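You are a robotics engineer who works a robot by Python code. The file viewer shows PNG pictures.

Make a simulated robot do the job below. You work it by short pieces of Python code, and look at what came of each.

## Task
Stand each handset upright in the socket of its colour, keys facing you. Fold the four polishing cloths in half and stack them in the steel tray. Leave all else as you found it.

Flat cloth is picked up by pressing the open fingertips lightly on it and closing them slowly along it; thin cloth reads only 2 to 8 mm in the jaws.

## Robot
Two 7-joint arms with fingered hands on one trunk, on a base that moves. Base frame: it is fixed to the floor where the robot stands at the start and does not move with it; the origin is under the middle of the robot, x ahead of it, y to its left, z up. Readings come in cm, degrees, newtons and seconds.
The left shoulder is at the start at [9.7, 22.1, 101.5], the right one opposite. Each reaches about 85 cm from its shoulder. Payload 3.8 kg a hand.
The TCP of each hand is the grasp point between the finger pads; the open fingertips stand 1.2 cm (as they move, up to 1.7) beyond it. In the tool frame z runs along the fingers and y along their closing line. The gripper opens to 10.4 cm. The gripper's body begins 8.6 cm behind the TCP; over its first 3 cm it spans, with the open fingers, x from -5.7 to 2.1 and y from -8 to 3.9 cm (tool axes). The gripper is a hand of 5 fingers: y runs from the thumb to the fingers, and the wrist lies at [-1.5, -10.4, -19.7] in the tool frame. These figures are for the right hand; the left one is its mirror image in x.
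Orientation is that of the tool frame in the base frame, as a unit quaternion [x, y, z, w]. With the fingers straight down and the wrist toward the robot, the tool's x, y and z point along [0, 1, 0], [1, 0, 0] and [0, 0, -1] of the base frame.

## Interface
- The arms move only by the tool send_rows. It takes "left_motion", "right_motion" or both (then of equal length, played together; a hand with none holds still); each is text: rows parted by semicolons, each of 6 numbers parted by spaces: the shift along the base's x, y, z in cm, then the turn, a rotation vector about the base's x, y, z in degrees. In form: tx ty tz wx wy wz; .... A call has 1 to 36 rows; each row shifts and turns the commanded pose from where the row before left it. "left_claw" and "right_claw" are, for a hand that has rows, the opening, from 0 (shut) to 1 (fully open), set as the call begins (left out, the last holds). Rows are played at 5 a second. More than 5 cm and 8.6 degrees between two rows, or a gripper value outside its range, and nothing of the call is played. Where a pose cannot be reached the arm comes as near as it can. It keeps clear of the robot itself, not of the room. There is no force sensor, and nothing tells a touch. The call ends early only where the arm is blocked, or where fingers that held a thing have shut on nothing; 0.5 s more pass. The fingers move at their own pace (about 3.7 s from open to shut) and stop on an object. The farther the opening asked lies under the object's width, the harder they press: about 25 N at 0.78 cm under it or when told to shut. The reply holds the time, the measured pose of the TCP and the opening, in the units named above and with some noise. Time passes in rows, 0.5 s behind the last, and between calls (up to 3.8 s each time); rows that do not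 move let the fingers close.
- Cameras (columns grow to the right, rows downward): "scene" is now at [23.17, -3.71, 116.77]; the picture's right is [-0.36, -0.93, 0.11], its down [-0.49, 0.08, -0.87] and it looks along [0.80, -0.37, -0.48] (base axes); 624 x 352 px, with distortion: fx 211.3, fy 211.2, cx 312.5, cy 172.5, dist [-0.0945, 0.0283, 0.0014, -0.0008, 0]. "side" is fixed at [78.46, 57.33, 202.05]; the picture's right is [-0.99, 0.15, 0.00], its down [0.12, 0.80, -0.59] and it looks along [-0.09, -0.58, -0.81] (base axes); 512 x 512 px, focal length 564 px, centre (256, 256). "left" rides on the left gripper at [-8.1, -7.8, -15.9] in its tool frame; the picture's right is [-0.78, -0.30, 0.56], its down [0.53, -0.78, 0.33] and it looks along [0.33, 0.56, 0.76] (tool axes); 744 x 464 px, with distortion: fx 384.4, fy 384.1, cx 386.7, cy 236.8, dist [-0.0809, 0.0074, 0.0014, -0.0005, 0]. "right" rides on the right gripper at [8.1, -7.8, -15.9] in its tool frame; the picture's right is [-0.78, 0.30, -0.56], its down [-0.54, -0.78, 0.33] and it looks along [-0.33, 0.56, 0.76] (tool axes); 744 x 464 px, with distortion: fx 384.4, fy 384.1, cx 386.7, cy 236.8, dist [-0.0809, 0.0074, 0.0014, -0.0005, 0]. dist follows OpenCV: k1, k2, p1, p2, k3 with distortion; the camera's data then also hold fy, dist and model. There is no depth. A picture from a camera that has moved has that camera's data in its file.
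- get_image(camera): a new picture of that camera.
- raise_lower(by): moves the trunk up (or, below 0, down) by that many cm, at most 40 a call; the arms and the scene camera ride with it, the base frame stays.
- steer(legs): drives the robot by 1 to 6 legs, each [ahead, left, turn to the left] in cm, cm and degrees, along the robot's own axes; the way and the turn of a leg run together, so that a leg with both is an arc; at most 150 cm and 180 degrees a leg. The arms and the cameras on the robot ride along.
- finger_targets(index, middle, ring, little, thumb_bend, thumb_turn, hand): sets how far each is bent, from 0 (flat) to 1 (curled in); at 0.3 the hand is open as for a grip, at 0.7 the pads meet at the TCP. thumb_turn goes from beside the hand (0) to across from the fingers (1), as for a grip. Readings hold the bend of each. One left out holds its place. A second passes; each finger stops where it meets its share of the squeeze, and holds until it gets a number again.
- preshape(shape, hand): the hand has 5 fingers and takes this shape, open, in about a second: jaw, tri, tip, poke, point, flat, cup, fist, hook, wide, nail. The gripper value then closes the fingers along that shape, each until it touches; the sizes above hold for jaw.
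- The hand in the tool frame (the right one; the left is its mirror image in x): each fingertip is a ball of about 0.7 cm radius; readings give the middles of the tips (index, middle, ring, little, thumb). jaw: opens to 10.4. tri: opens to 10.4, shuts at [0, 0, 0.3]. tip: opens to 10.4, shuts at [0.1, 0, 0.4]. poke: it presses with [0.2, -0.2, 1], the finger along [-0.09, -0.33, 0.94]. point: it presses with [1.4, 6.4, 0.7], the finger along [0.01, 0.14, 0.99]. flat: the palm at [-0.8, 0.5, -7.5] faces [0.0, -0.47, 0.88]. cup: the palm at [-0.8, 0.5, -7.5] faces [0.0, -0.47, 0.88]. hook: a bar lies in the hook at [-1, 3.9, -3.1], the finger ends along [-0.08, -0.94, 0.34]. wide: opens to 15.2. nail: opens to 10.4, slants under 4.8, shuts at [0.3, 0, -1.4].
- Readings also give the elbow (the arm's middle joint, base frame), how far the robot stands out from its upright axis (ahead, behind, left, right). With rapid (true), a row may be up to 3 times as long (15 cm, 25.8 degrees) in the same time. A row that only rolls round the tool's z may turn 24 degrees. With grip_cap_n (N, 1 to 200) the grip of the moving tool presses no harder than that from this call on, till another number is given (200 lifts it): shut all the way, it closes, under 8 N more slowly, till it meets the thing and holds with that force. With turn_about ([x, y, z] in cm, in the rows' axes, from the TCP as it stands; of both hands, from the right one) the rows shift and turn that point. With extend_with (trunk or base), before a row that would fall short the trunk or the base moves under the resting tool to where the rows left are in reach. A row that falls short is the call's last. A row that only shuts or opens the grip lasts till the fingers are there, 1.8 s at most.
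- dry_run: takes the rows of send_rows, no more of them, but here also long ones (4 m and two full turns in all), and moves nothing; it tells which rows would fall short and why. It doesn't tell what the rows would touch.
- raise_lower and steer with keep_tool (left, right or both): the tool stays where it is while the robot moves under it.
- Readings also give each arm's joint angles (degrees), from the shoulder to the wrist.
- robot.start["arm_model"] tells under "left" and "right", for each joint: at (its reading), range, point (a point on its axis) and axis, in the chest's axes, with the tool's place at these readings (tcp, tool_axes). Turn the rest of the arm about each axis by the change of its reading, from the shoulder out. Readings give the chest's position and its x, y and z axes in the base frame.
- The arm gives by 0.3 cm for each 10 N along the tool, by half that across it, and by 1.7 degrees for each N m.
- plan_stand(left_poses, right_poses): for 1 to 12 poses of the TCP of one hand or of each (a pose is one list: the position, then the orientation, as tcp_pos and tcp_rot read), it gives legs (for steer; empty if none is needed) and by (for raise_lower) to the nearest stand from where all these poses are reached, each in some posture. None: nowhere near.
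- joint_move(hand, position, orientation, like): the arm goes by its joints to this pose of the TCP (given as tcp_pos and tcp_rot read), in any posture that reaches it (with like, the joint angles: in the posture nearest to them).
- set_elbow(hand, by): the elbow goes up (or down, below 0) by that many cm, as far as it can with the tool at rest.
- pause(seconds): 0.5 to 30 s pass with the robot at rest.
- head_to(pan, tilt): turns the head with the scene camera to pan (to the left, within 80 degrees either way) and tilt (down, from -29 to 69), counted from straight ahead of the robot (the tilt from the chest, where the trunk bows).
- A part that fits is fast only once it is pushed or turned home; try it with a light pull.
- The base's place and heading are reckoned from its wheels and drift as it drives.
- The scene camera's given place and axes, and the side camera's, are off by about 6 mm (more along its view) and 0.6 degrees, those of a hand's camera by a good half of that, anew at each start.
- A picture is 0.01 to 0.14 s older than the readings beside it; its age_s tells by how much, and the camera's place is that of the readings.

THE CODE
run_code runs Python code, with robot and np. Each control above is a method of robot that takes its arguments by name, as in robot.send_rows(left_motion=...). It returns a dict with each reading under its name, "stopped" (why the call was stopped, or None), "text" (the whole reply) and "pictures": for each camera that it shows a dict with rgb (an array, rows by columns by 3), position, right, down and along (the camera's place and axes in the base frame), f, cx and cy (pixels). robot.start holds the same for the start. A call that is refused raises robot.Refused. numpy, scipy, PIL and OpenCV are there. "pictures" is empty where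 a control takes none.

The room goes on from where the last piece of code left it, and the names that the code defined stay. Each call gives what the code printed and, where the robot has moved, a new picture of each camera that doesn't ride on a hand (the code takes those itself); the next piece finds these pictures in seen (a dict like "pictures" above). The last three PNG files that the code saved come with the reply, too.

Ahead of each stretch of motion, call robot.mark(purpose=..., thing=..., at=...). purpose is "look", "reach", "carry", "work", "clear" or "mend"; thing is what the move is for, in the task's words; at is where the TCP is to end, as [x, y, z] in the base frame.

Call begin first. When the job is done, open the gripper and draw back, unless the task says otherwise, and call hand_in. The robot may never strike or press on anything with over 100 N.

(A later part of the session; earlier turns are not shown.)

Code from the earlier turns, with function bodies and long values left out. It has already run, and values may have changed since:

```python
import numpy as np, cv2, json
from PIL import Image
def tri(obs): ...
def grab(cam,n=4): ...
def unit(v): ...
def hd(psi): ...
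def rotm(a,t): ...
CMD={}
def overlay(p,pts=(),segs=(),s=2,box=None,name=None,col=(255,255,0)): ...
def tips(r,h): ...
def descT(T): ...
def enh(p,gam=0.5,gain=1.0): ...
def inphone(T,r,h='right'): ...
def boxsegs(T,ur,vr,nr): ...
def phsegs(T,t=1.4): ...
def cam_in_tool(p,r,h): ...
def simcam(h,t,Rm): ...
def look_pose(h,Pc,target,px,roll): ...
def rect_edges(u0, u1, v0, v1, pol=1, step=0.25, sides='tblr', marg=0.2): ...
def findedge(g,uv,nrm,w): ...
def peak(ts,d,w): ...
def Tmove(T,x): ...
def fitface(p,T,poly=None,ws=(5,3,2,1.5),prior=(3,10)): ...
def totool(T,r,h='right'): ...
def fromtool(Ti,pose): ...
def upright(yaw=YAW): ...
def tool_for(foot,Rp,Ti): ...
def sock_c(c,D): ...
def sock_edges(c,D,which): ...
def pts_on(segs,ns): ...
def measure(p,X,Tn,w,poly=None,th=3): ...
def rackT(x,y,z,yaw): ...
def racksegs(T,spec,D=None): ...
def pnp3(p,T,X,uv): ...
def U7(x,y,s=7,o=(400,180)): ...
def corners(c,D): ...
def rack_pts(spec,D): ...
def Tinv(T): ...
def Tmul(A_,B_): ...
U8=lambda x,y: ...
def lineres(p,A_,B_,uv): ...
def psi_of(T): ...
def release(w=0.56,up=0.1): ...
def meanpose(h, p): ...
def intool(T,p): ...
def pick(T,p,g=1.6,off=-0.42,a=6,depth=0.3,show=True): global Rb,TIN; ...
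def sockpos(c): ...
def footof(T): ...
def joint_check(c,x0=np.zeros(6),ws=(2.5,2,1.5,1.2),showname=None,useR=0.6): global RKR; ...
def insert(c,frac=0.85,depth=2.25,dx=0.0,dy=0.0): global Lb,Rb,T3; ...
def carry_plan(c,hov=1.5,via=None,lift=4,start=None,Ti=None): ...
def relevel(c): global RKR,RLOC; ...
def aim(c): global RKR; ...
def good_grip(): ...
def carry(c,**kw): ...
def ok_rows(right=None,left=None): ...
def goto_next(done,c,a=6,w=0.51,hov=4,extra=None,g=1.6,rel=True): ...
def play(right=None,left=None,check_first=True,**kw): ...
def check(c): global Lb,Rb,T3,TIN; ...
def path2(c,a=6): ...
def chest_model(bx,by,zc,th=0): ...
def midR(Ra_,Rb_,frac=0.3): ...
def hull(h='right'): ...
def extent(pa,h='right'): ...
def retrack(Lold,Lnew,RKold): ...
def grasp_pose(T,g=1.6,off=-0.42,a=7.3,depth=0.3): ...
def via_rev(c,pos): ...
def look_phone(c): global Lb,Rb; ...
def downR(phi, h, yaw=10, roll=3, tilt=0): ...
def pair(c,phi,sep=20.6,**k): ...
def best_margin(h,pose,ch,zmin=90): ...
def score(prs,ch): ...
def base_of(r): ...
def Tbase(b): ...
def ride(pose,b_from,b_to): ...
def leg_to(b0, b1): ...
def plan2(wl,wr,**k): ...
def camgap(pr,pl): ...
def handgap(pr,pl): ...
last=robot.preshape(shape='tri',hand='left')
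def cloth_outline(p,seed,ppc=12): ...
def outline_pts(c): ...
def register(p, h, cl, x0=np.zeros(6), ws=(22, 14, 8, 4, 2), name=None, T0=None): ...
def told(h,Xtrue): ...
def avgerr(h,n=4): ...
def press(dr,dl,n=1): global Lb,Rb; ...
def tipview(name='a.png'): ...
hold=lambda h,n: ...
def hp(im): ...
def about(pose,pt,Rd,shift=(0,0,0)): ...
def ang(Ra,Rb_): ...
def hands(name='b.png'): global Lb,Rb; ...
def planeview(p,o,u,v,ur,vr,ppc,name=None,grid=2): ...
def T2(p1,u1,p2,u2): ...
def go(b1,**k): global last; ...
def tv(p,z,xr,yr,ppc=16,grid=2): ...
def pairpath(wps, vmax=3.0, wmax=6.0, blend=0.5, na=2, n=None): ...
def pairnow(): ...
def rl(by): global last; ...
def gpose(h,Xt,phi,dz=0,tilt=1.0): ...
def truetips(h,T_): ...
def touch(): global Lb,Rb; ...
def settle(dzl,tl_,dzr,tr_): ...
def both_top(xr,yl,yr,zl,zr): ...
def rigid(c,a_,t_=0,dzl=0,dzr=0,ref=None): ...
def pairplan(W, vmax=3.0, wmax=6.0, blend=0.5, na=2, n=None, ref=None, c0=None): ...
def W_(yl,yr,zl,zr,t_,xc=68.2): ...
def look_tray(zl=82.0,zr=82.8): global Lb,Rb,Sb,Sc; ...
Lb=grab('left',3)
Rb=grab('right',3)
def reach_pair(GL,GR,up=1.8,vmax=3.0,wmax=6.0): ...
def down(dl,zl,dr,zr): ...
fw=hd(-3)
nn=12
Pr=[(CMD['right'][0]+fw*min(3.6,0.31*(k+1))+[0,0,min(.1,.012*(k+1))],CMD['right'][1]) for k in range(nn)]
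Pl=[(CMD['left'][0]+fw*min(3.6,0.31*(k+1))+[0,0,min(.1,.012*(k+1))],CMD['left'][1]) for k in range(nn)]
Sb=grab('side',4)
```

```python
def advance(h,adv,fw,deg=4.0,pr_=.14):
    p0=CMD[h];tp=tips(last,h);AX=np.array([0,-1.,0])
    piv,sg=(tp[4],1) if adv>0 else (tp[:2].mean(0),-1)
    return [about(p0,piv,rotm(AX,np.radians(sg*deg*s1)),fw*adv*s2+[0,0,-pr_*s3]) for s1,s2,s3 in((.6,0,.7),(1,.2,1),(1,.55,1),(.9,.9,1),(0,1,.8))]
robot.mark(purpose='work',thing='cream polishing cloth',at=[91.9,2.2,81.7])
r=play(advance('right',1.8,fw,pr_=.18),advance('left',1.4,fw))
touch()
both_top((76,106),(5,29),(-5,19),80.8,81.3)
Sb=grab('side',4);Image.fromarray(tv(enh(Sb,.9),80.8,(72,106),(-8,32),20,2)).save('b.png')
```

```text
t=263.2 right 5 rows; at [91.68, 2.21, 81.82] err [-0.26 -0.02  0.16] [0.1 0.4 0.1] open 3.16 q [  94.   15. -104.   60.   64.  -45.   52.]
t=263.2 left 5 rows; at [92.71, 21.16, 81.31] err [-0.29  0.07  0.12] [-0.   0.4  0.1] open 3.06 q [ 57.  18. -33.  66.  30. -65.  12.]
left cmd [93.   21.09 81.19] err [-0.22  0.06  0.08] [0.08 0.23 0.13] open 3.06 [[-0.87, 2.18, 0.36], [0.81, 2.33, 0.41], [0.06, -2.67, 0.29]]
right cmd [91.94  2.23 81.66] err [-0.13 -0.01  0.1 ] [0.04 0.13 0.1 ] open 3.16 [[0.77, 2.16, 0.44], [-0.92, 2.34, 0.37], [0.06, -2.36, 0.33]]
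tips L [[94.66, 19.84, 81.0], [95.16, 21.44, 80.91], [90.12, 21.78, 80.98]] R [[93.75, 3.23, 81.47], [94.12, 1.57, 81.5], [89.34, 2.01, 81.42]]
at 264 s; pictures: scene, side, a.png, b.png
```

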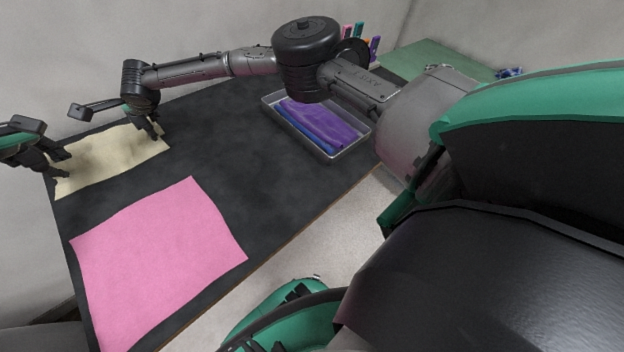

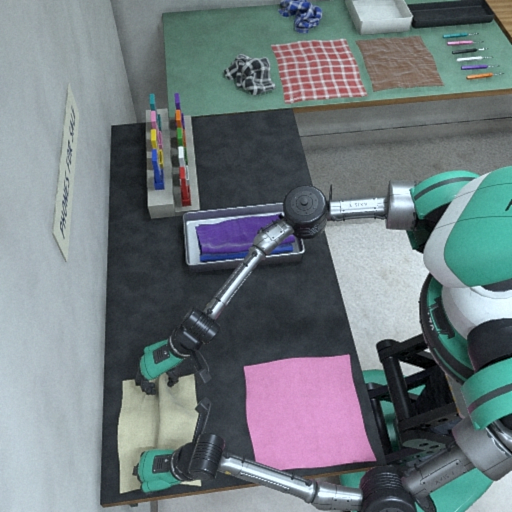

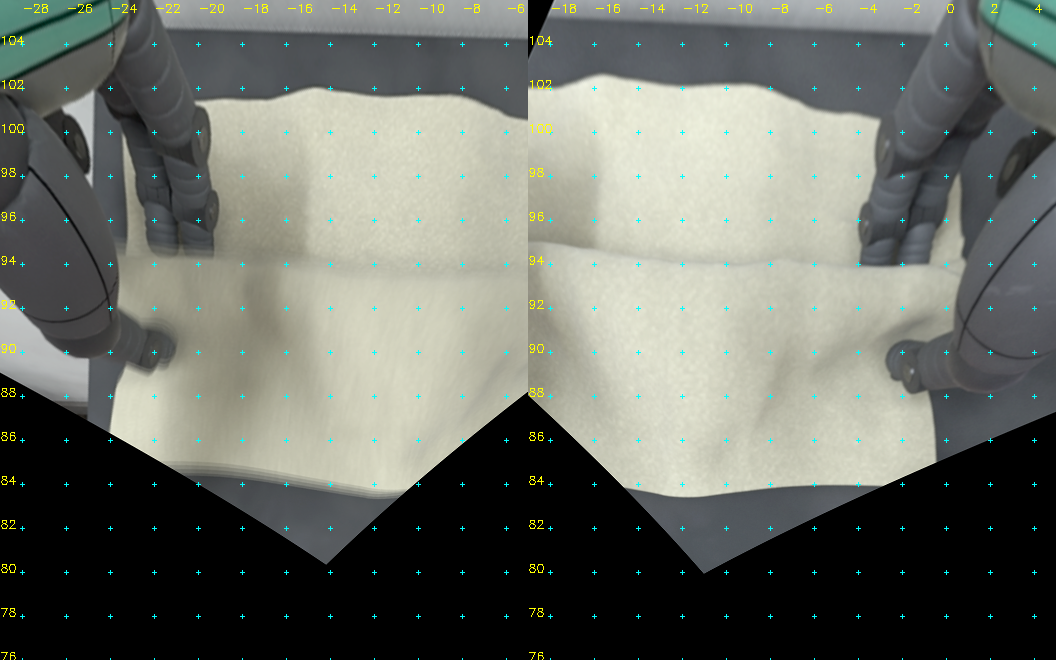

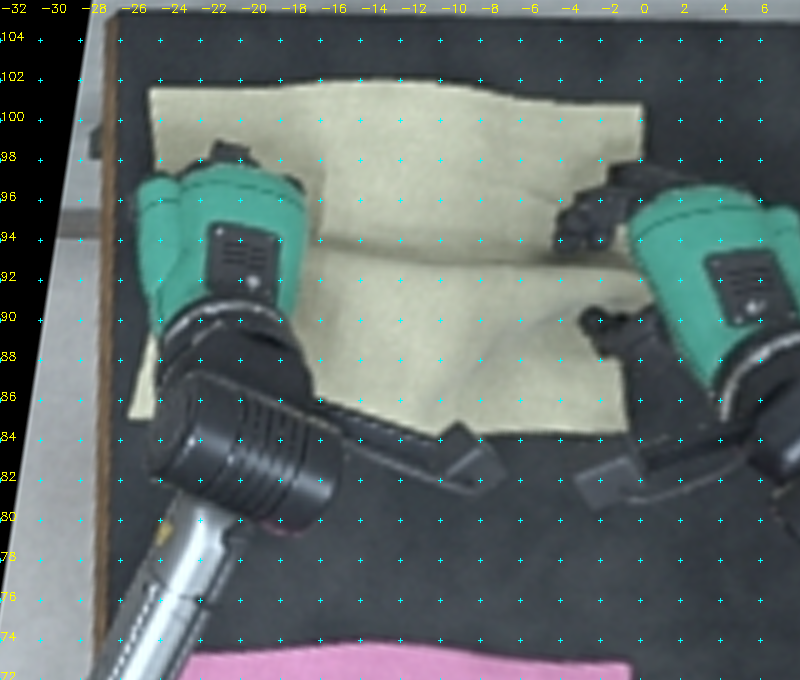

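```python
nn=8
Pr=[(CMD['right'][0]+fw*min(1.9,0.3*(k+1))-[0,0,.03],CMD['right'][1]) for k in range(nn)]
Pl=[(CMD['left'][0]+fw*min(1.9,0.3*(k+1))-[0,0,.03],CMD['left'][1]) for k in range(nn)]
r=play(Pr,Pl,rc=0,lc=0)
touch()
both_top((76,106),(5,29),(-5,19),80.8,81.3)
Sb=grab('side',4);Image.fromarray(tv(enh(Sb,.9),80.8,(72,106),(-8,32),20,2)).save('b.png');hands('c.png')
```

```text
t=265.9 right 8 rows; at [93.58, 2.2, 81.78] err [-0.25  0.07  0.15] [0.1 0.1 0.2] open 0.0 q [  93.   11. -102.   52.   66.  -44.   47.]
t=265.9 left 8 rows; at [94.77, 20.95, 81.23] err [-0.13 -0.04  0.07] [0.1 0.1 0.1] open 0.0 q [ 61.  16. -33.  58.  31. -62.  10.]
left cmd [94.9  20.99 81.16] err [-0.08  0.    0.08] [ 0.   -0.02  0.13] open 0.0 [[-0.75, -0.14, 0.31], [0.92, -0.16, 0.2], [-0.02, -1.48, 0.3]]
right cmd [93.83  2.13 81.63] err [-0.21  0.07  0.21] [0.09 0.   0.2 ] open 0.0 [[0.91, -0.19, 0.31], [-0.95, -0.2, 0.17], [-0.06, -1.49, 0.19]]
tips L [[94.48, 20.24, 80.93], [94.81, 21.88, 81.01], [93.32, 21.24, 80.9]] R [[93.3, 3.09, 81.49], [93.5, 1.24, 81.58], [92.11, 1.97, 81.53]]
at 266 s; pictures: scene, side, a.png, b.png, c.png
```

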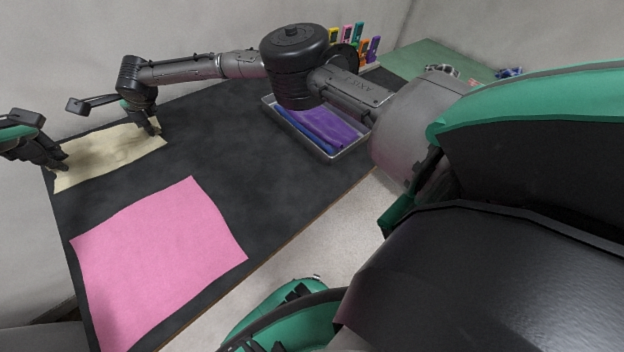

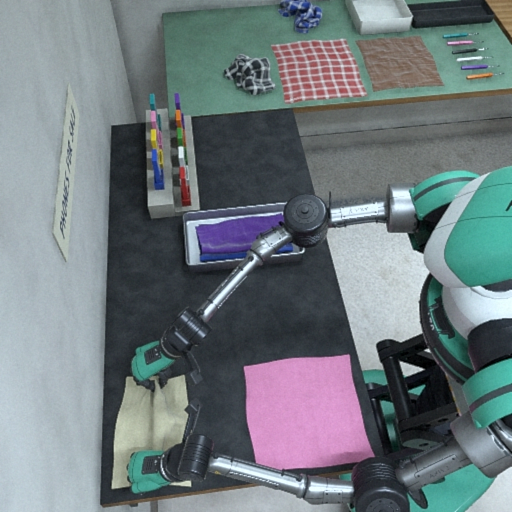

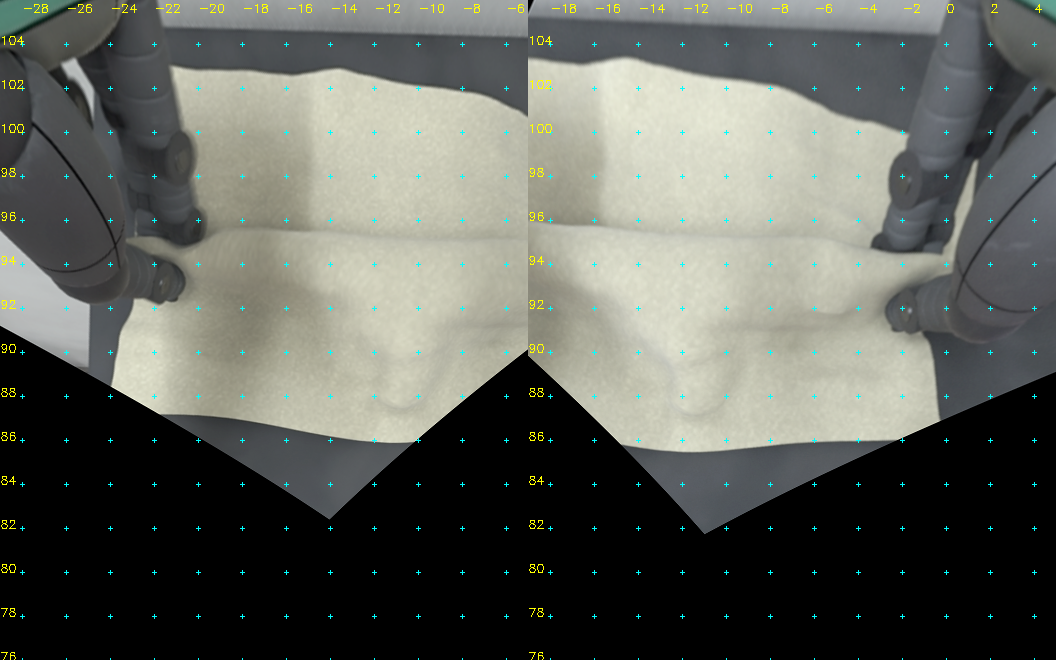

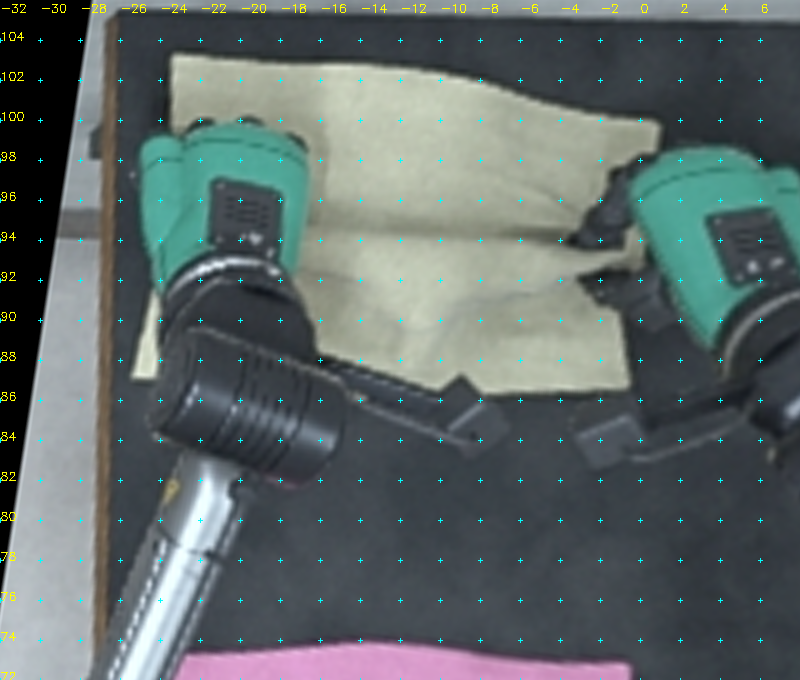

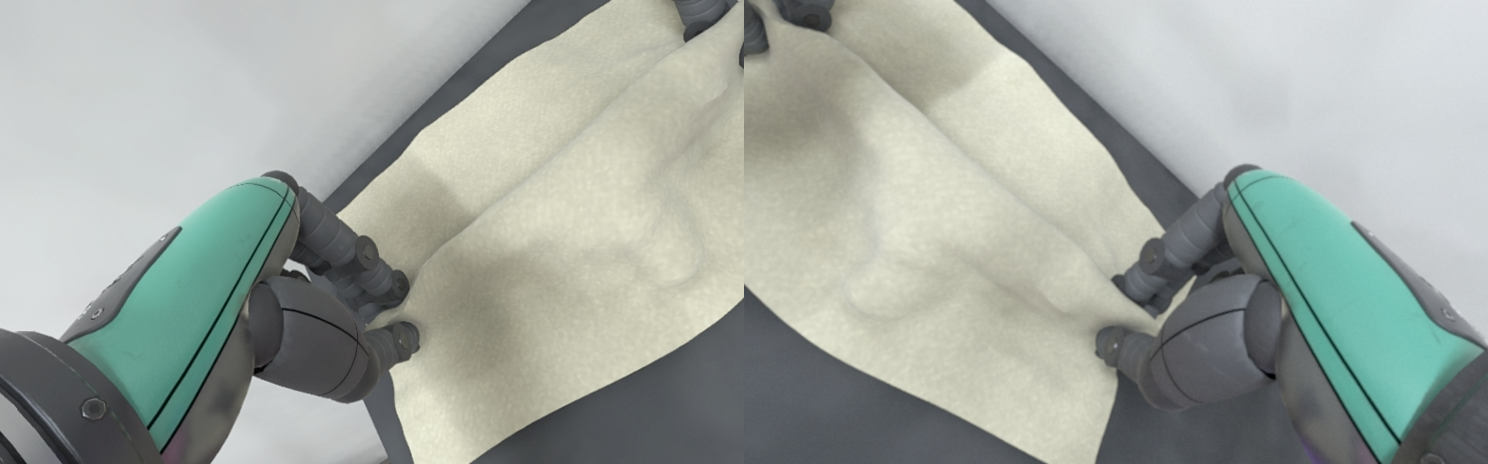

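```python
robot.mark(purpose='mend',thing='cream polishing cloth',at=[88.6,2.4,82.2])
L0,R0=CMD['left'][0],CMD['right'][0]
pr,pl=plan2([(L0-fw*.8+[0,0,.5],None),(L0-fw*5+[0,0,.55],None)],[(R0-fw*.8+[0,0,.6],None),(R0-fw*5.2+[0,0,.65],None)],vmax=.9,na=1,blend=.3)
r=play(pr,pl)
touch()
both_top((76,106),(5,29),(-5,19),80.8,81.3)
Sb=grab('side',4);Image.fromarray(tv(enh(Sb,.9),80.8,(72,106),(-8,32),20,2)).save('b.png');hands('c.png')
```

```text
t=268.2 right 7 rows; at [88.65, 2.3, 82.13] err [ 0.01 -0.1  -0.15] [ 0.1 -0.1  0.1] open 0.0 q [  97.   20. -106.   73.   58.  -47.   62.]
t=268.2 left 7 rows; at [89.86, 21.25, 81.54] err [-0.04  0.   -0.17] [0.  0.  0.1] open 0.0 q [ 52.  22. -32.  78.  29. -69.  16.]
left cmd [89.9  21.25 81.71] err [-0.    0.   -0.15] [-0.02 -0.03  0.15] open 0.0 [[-0.92, -0.14, 0.26], [0.94, -0.19, 0.3], [-0.08, -1.31, 0.34]]
right cmd [88.64  2.4  82.28] err [ 0.03 -0.12 -0.15] [ 0.05 -0.05  0.06] open 0.0 [[0.75, -0.18, 0.3], [-0.91, -0.22, 0.3], [0.02, -1.57, 0.28]]
tips L [[89.53, 20.37, 81.3], [89.88, 22.2, 81.22], [88.57, 21.44, 81.17]] R [[88.4, 3.03, 81.84], [88.55, 1.38, 81.8], [87.1, 2.15, 81.79]]
at 268 s; pictures: scene, side, a.png, b.png, c.png
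```

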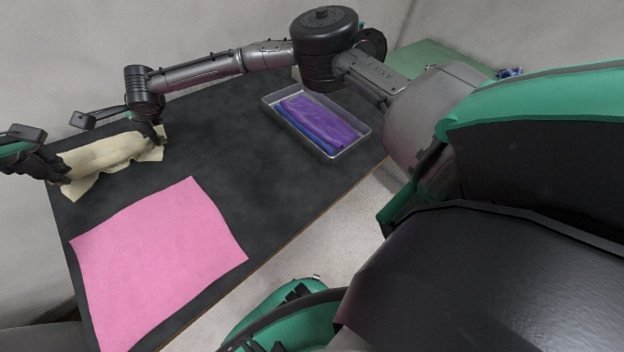

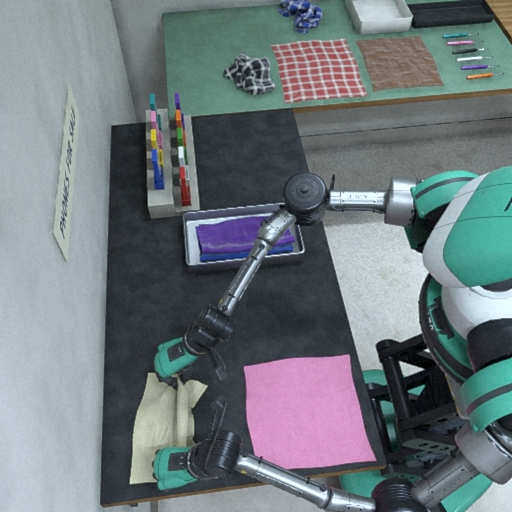

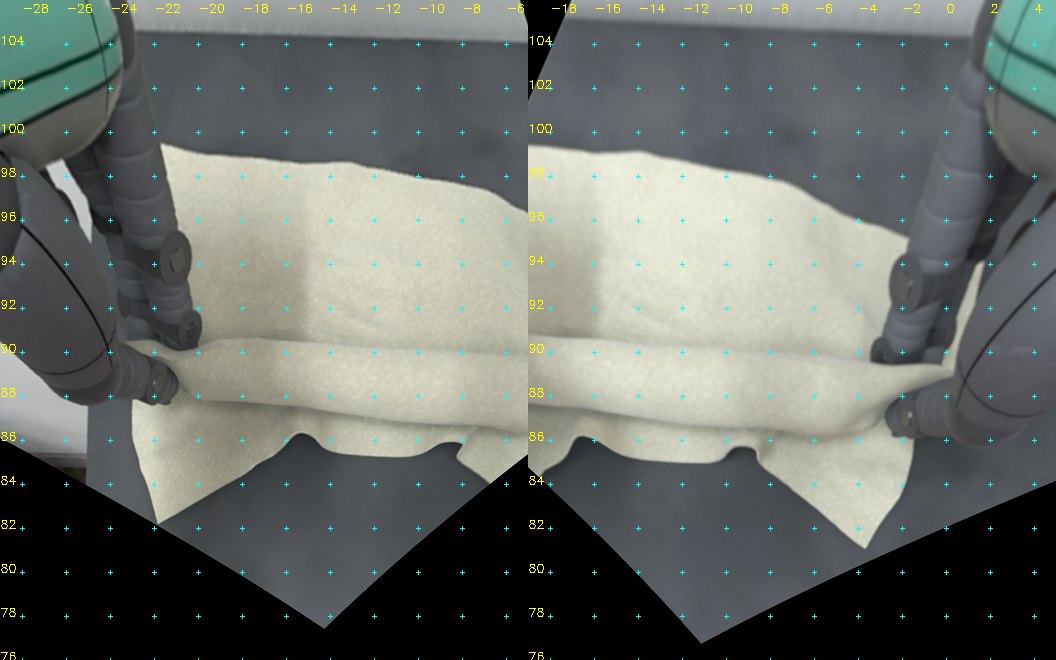

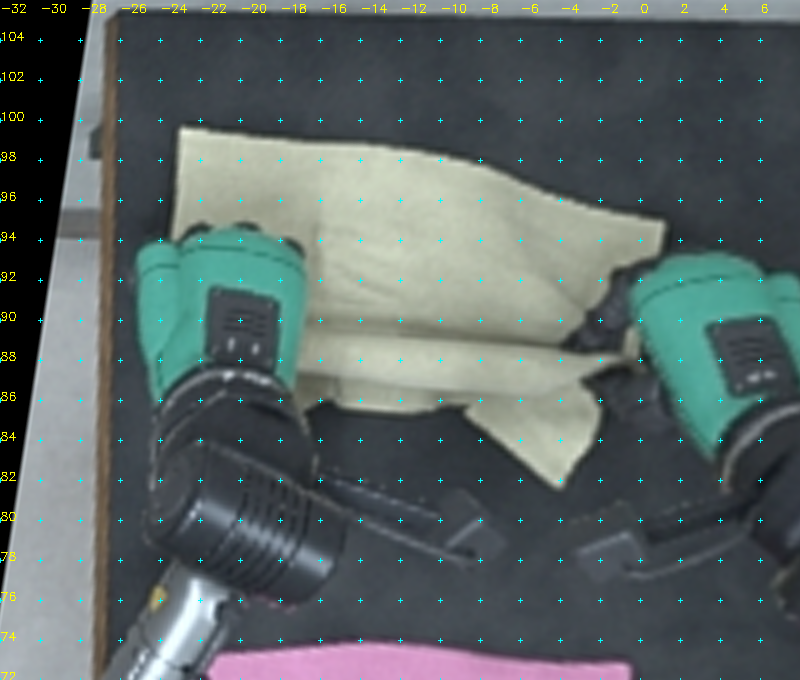

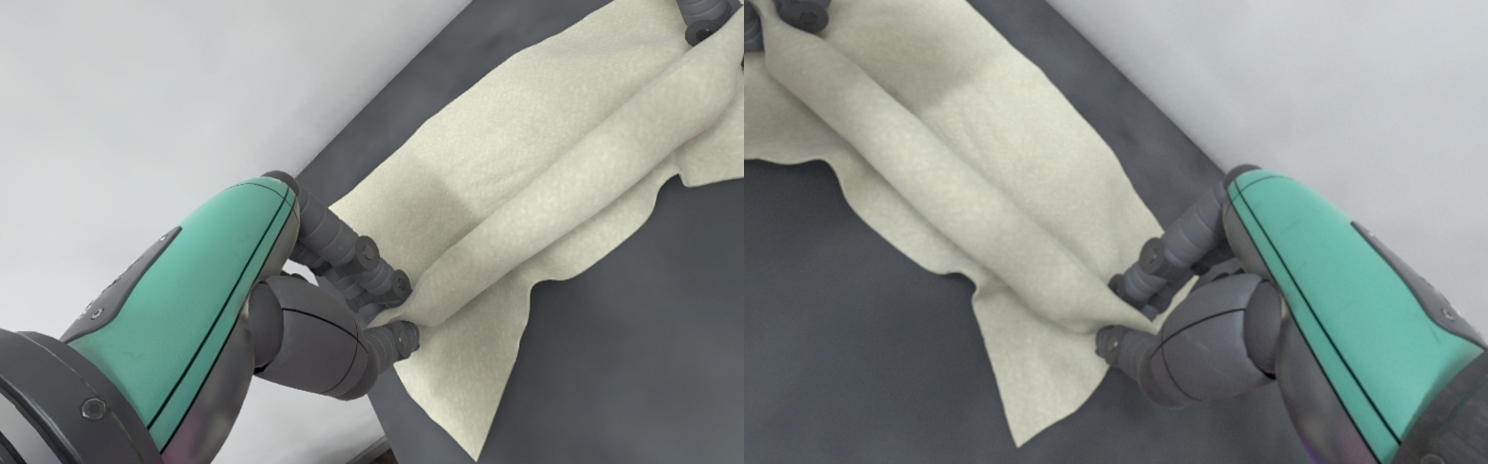

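```python
c,a_,_=pairnow();print(pairnow())
pr,pl=pairpath([(c+[0,0,5],a_,0),(c+[-3,0,14],a_,0)],vmax=2.0)
robot.mark(purpose='carry',thing='cream polishing cloth',at=[float(v) for v in pr[-1][0]])
r=play(pr,pl)
hands();Sb=grab('side',4);Sc=grab('scene',6)
c,a_,_=pairnow();u=-hd(a_);o=c-hd(a_-90)*1.0;o[2]=0
planeview(enh(Sc,.9),o,u,[0,0,1],(-16,16),(78,102),28,name='a.png')
overlay(enh(Sb,.9),s=6,box=(130,330,250,500),name='c.png')
```

```text
(array([89.27, 11.82, 81.99]), np.float64(86.2), np.float64(18.89))
t=270.9 right 10 rows; at [85.71, 2.33, 96.19] err [ 0.07 -0.06 -0.08] [-0.2 -0.2  0.1] open 0.0 q [ 111.   27. -101.   86.   68.  -60.   59.]
t=270.9 left 10 rows; at [86.93, 21.2, 95.59] err [ 0.03 -0.05 -0.12] [-0.1  0.1  0.1] open 0.0 q [ 61.  25. -29.  91.  35. -88.  20.]
at 272 s; pictures: scene, side, b.png, a.png, c.png
```

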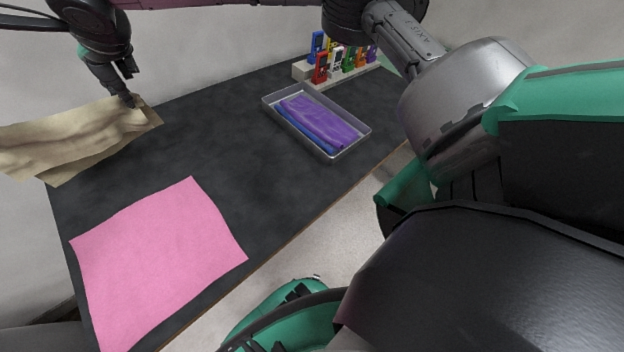

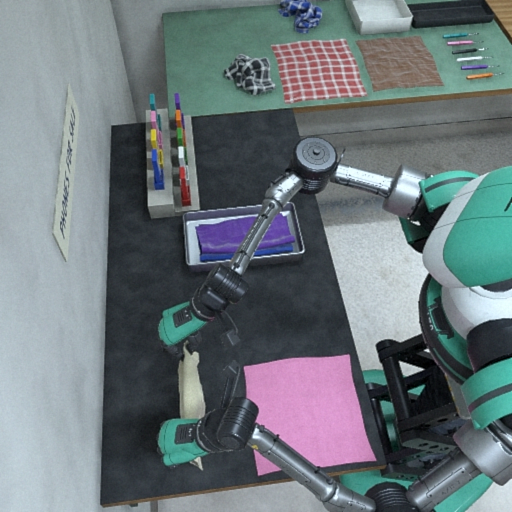

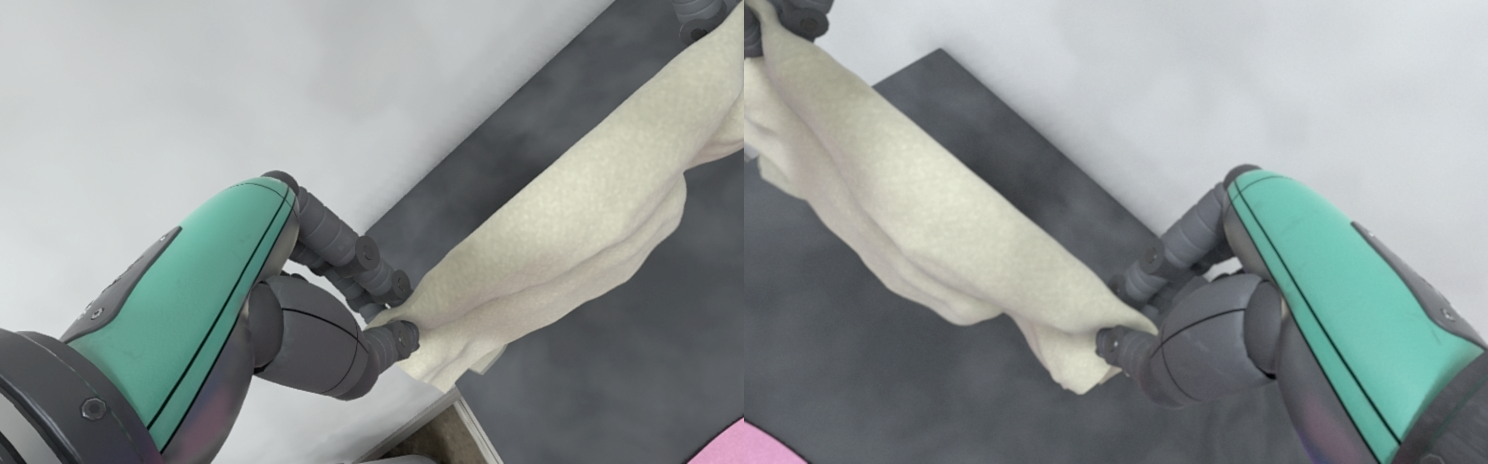

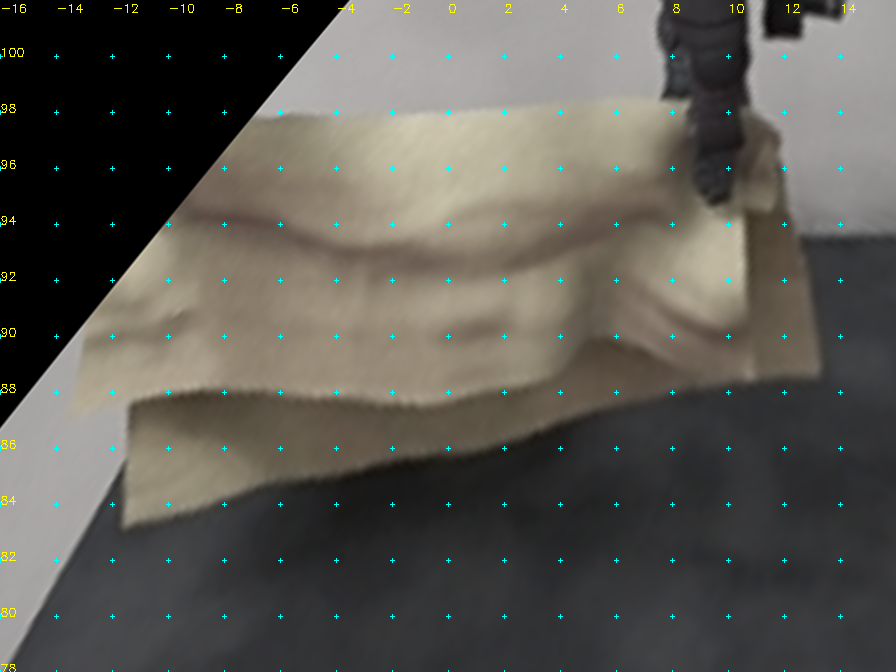

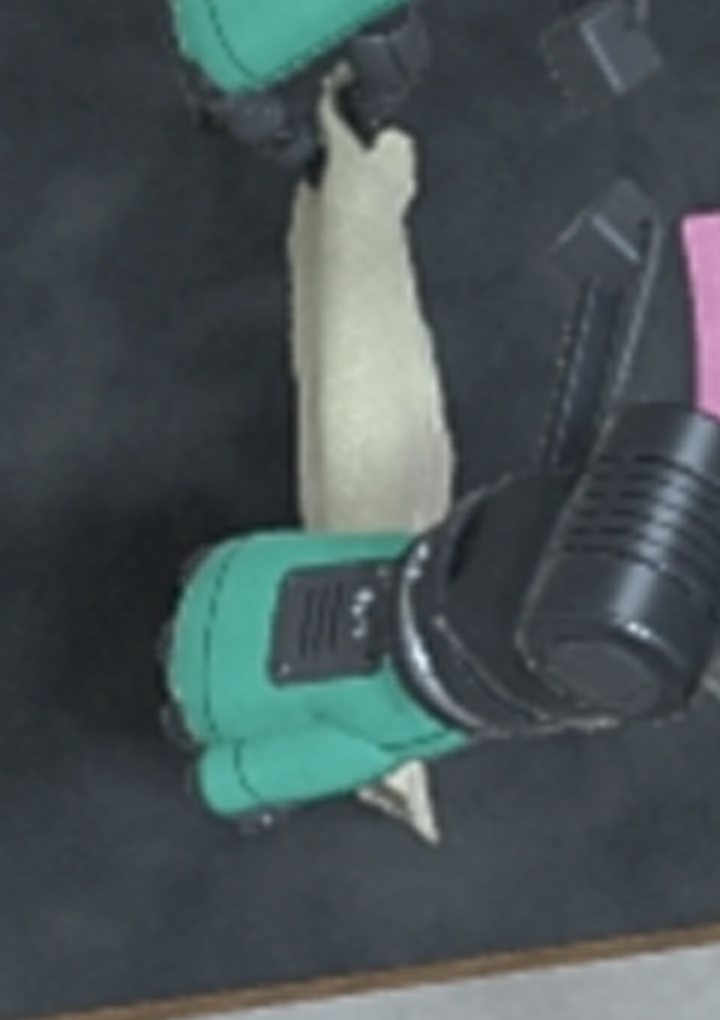

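```python
overlay(enh(Sc,.9),s=9,box=(95,70,185,160),name='a.png')
overlay(enh(Rb,.9),s=5,box=(270,260,450,420),name='c.png')
print('far-left',tri([(Sc,np.array([55,187.])),(Lb,np.array([481,374.]))]))
L0,R0=CMD['left'],CMD['right'];d_=unit((L0[0]-R0[0])*[1,1,0])
REF=((L0[0]+d_*.25,L0[1]),(R0[0]-d_*.25,R0[1]));dz0=(L0[0][2]-R0[0][2])/2;SEP=np.linalg.norm((REF[0][0]-REF[1][0])[:2]);print(SEP,dz0)
def W_(yl,yr,zl,zr,t_,xc=68.2):
    hdg=np.degrees(np.arctan2(yl-yr,SEP));zc=(zl+zr)/2
    return (xc,(yl+yr)/2,zc,hdg,t_,zl-zc-dz0,zr-zc+dz0)
b0=base_of(last)
for b1 in [(23,-3,-40),(23,1,-44),(23,5,-48)]:
    W=[rigid(w[:3],*w[3:],ref=REF) for w in (W_(-29,-28.6,98,95.5,0),W_(-32,-31.6,90,91,0),W_(-38.5,-38,82.5,83.2,0),W_(-41,-40.5,82.5,83.2,0),W_(-41,-40.5,91,92,0))]
    print(b1,[score([{'right':w[0],'left':w[1]}],chest_model(b1[0],b1[1],113.7,b1[2])) for w in W])
    ok_rows([ride(w[0],b1,b0) for w in W],[ride(w[1],b1,b0) for w in W]);print(ride(W[0][0],b1,b0)[0],ride(W[0][1],b1,b0)[0])
```

```text
far-left (array([84.63, 22.43, 84.49]), [array([ 2.2, -1. ]), array([-2.9,  3.7])])
19.392548904738877 -0.2839999999999989
(23, -3, -40) [[53, 24], [57, 24], [44, 24], [30, 23], [38, 28]]
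[66.65  9.31 95.5 ] [82.23 20.85 98.  ]
(23, 1, -44) [[54, 24], [57, 26], [34, 25], [19, 27], [27, 29]]
[69.1   9.37 95.5 ] [83.84 21.97 98.  ]
(23, 5, -48) [[55, 25], [57, 30], [23, 30], [8, 32], [15, 29]]
[71.75  9.79 95.5 ] [85.57 23.39 98.  ]
at 272 s; pictures: scene, side, a.png, c.png
```

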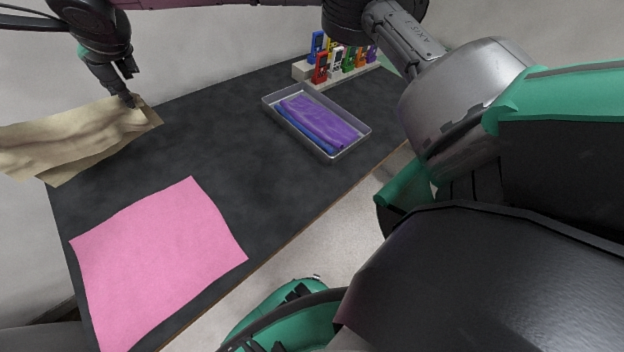

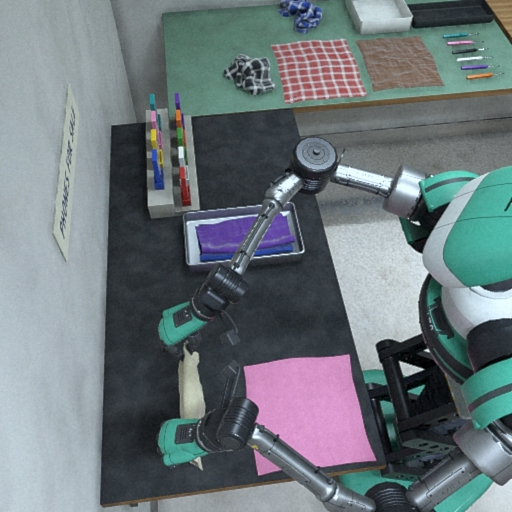

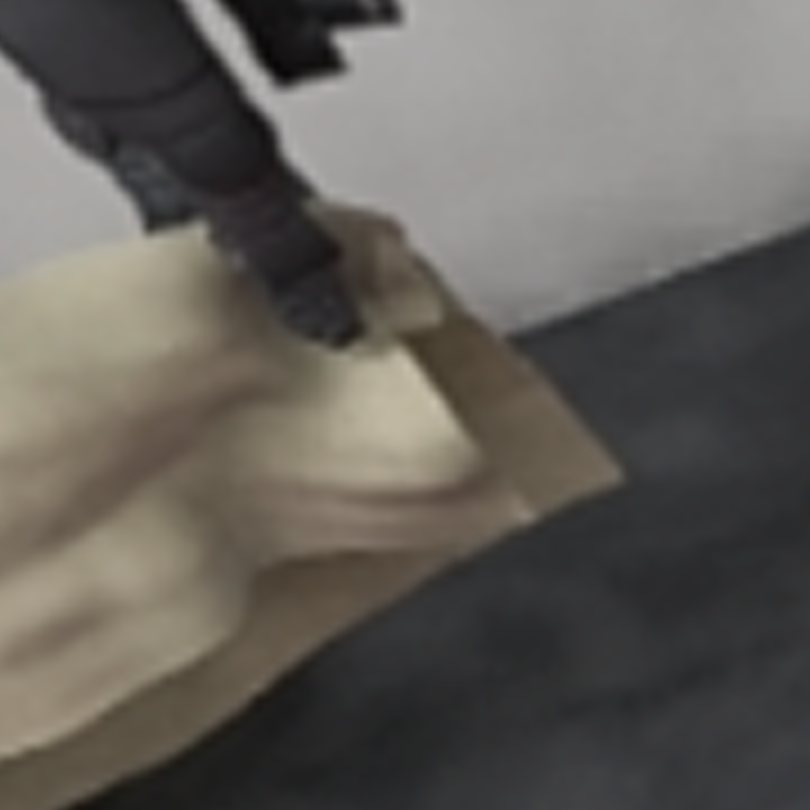

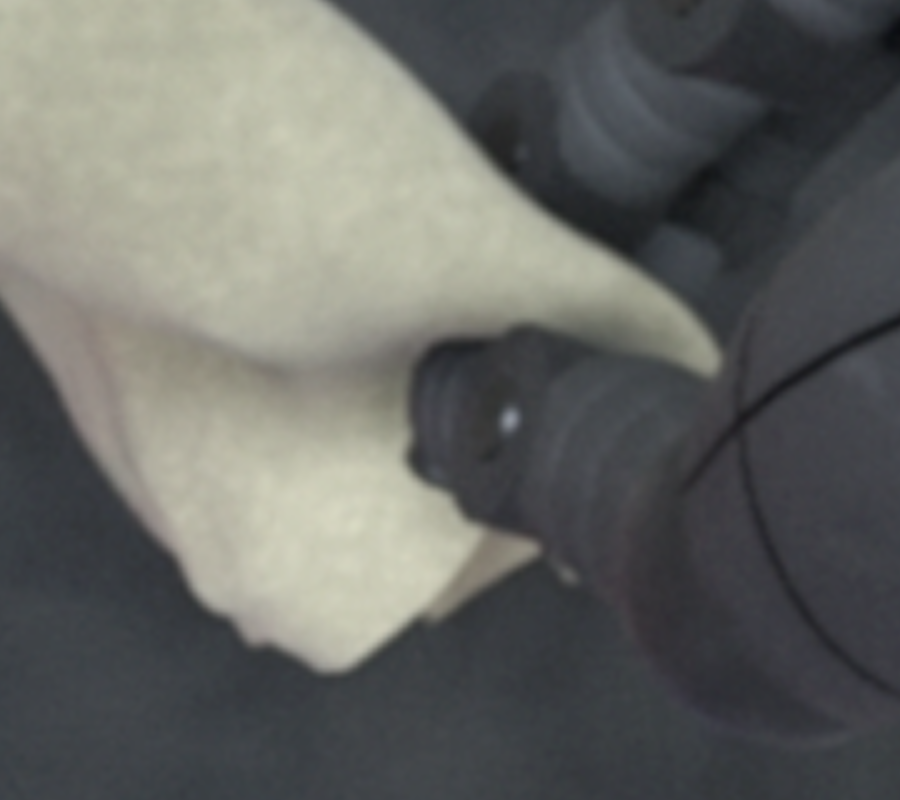

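```python
b1=(23,-2,-41)
c,a_,_=pairnow()
w=W_(-28.6,-28.6,98,95.6,0);cw=ride((np.array(w[:3]),np.eye(3)),b1,b0)[0]
pr,pl=pairplan([(*cw,-1.3-b1[2]+b0[2],0,w[5],w[6])],c0=(*c,a_,0,0,0),ref=REF)
print(len(pr),camgap(pr,pl))
robot.mark(purpose='carry',thing='cream polishing cloth',at=[58.5,-28.5,95.6])
r=play(pr,pl)
r=go(b1)
print(pairnow(),r['left_elbow'],r['right_elbow'])
look_tray()
overlay(enh(Sc,.8),s=4,box=(0,60,260,260),name='c.png')
```

```text
11 6.745293681792157
t=274.2 right 11 rows; at [67.08, 9.44, 95.44] err [-0.02 -0.02 -0.16] [ 0.2 -0.1 -0.1] open 0.0 q [ 116.    8. -101.  105.   75. -104.  134.]
t=274.2 left 11 rows; at [82.45, 21.2, 97.85] err [-0.06 -0.04 -0.15] [-0.2 -0.2 -0.1] open 0.0 q [ 63.  28. -24.  85.  68. -93. -28.]
t 276.6 base [ 23.01  -1.99 -40.4 ] stopped None L [78.25, -28.15, 97.84] R [58.87, -28.0, 95.46] open 0.0 0.0
(array([ 68.56, -28.08,  96.65]), np.float64(-0.4), np.float64(19.38)) [67.1, 5.99, 99.81] [33.6, -41.59, 121.01]
at 278 s; pictures: scene, side, b.png, a.png, c.png
```

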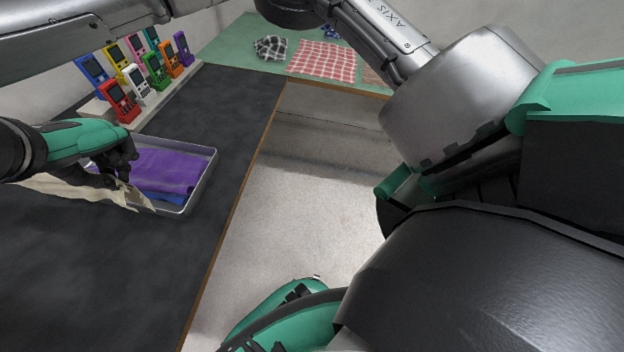

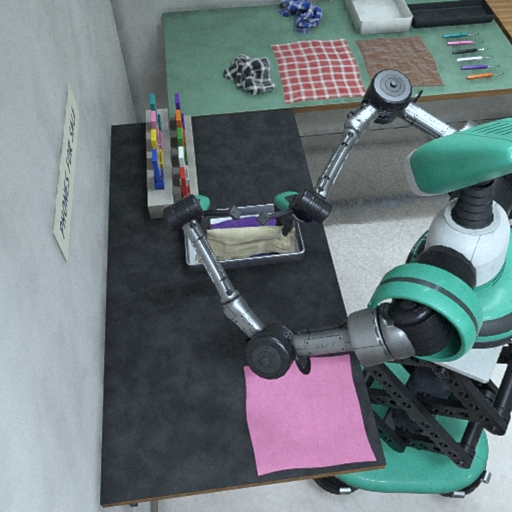

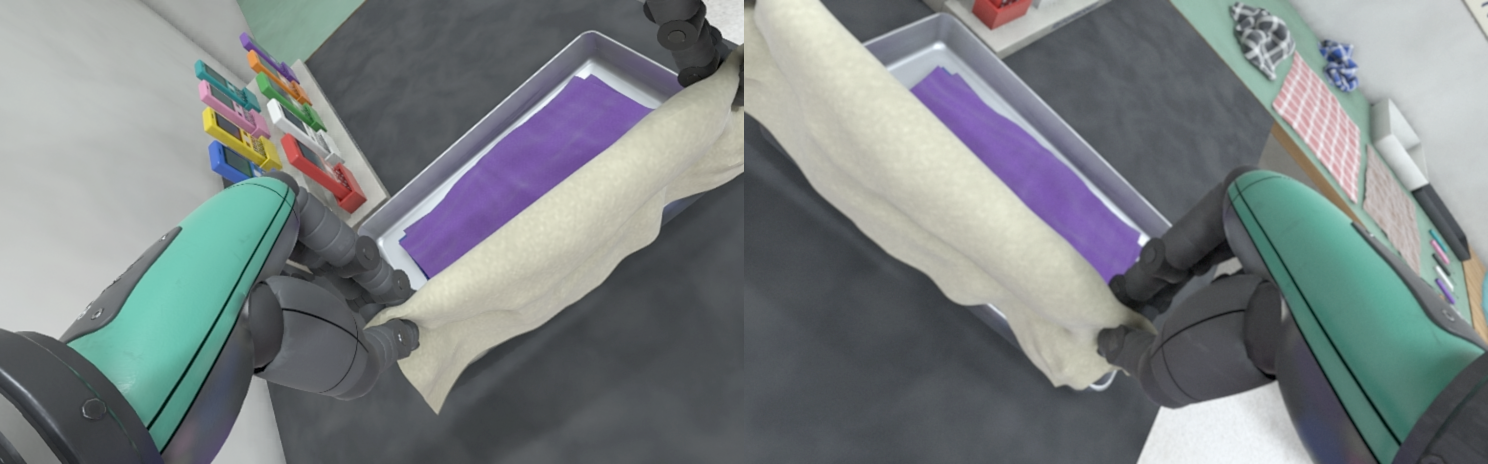

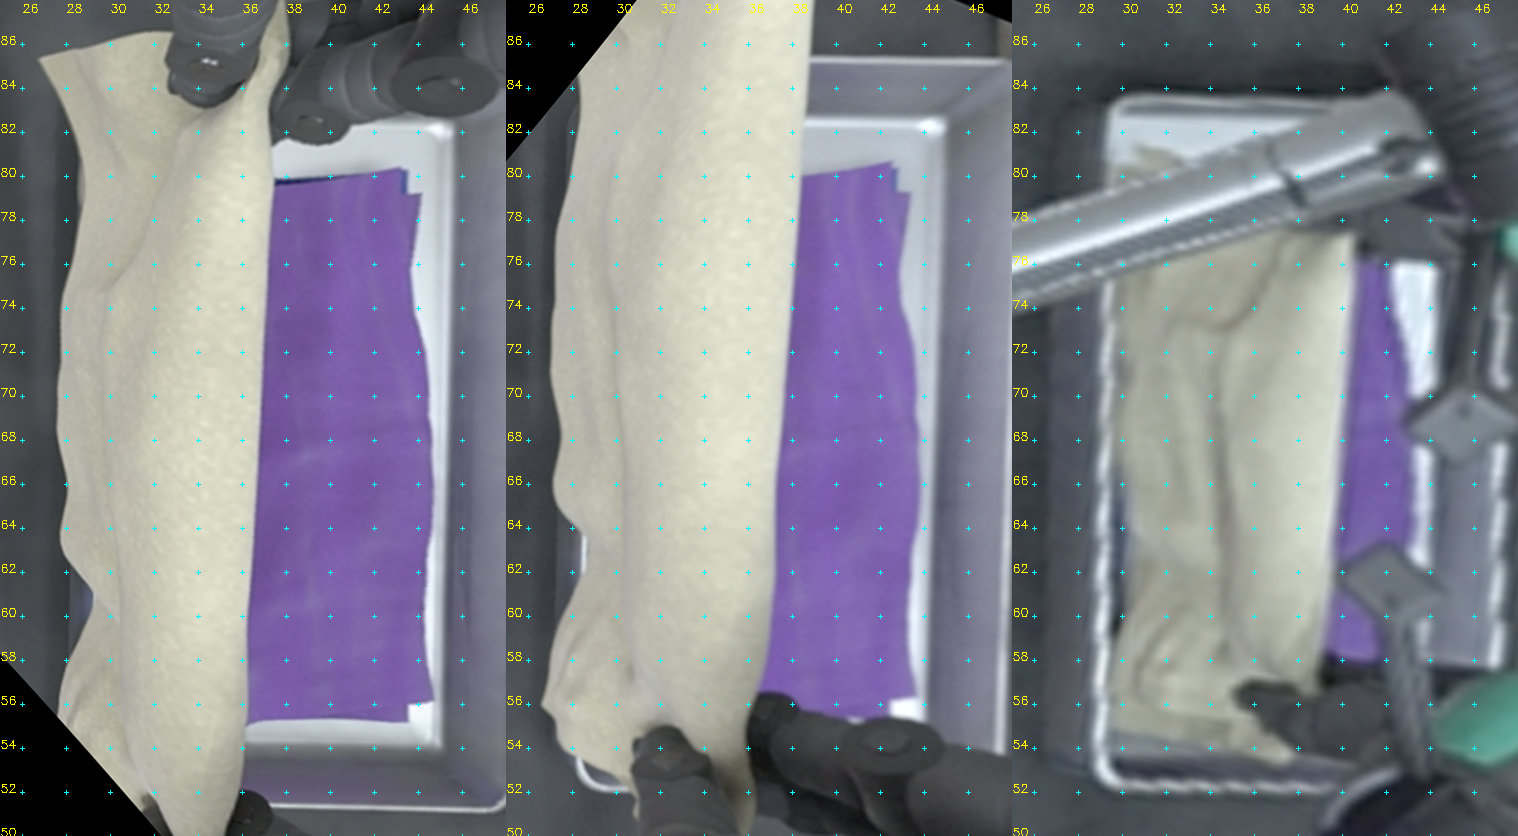

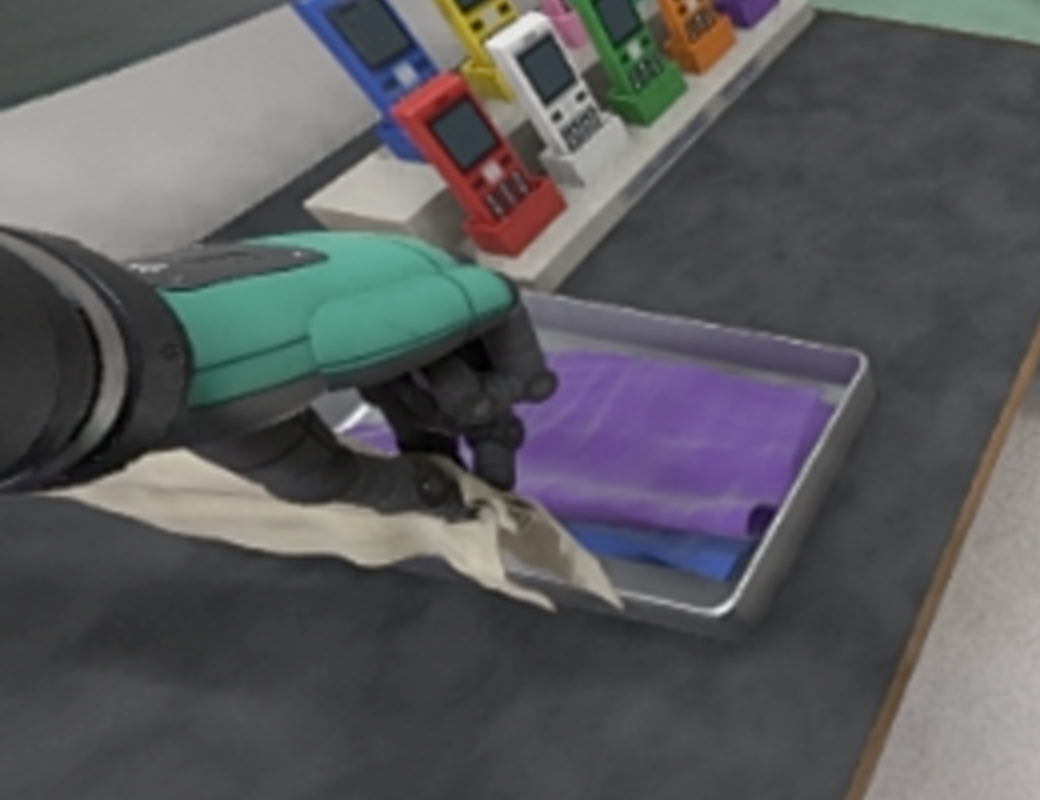

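```python
Sb=grab('side',8);Sc=grab('scene',10)
overlay(enh(Sb,.9),s=9,box=(180,200,310,275),name='a.png')
overlay(enh(Sc,.9),s=12,box=(90,160,175,225),name='b.png')
overlay(enh(Rb,.9),s=5,box=(270,260,450,420),name='c.png')
print(tips(last,'right')[[0,1,4]].round(1),tips(last,'left')[[0,1,4]].round(1))
```

```text
[[ 59.6 -27.7  95.2]
 [ 57.9 -28.   95.1]
 [ 58.7 -26.6  95.1]] [[ 77.4 -28.   97.6]
 [ 79.2 -28.1  97.5]
 [ 78.4 -26.9  97.5]]
at 283 s; pictures: a.png, b.png, c.png
```

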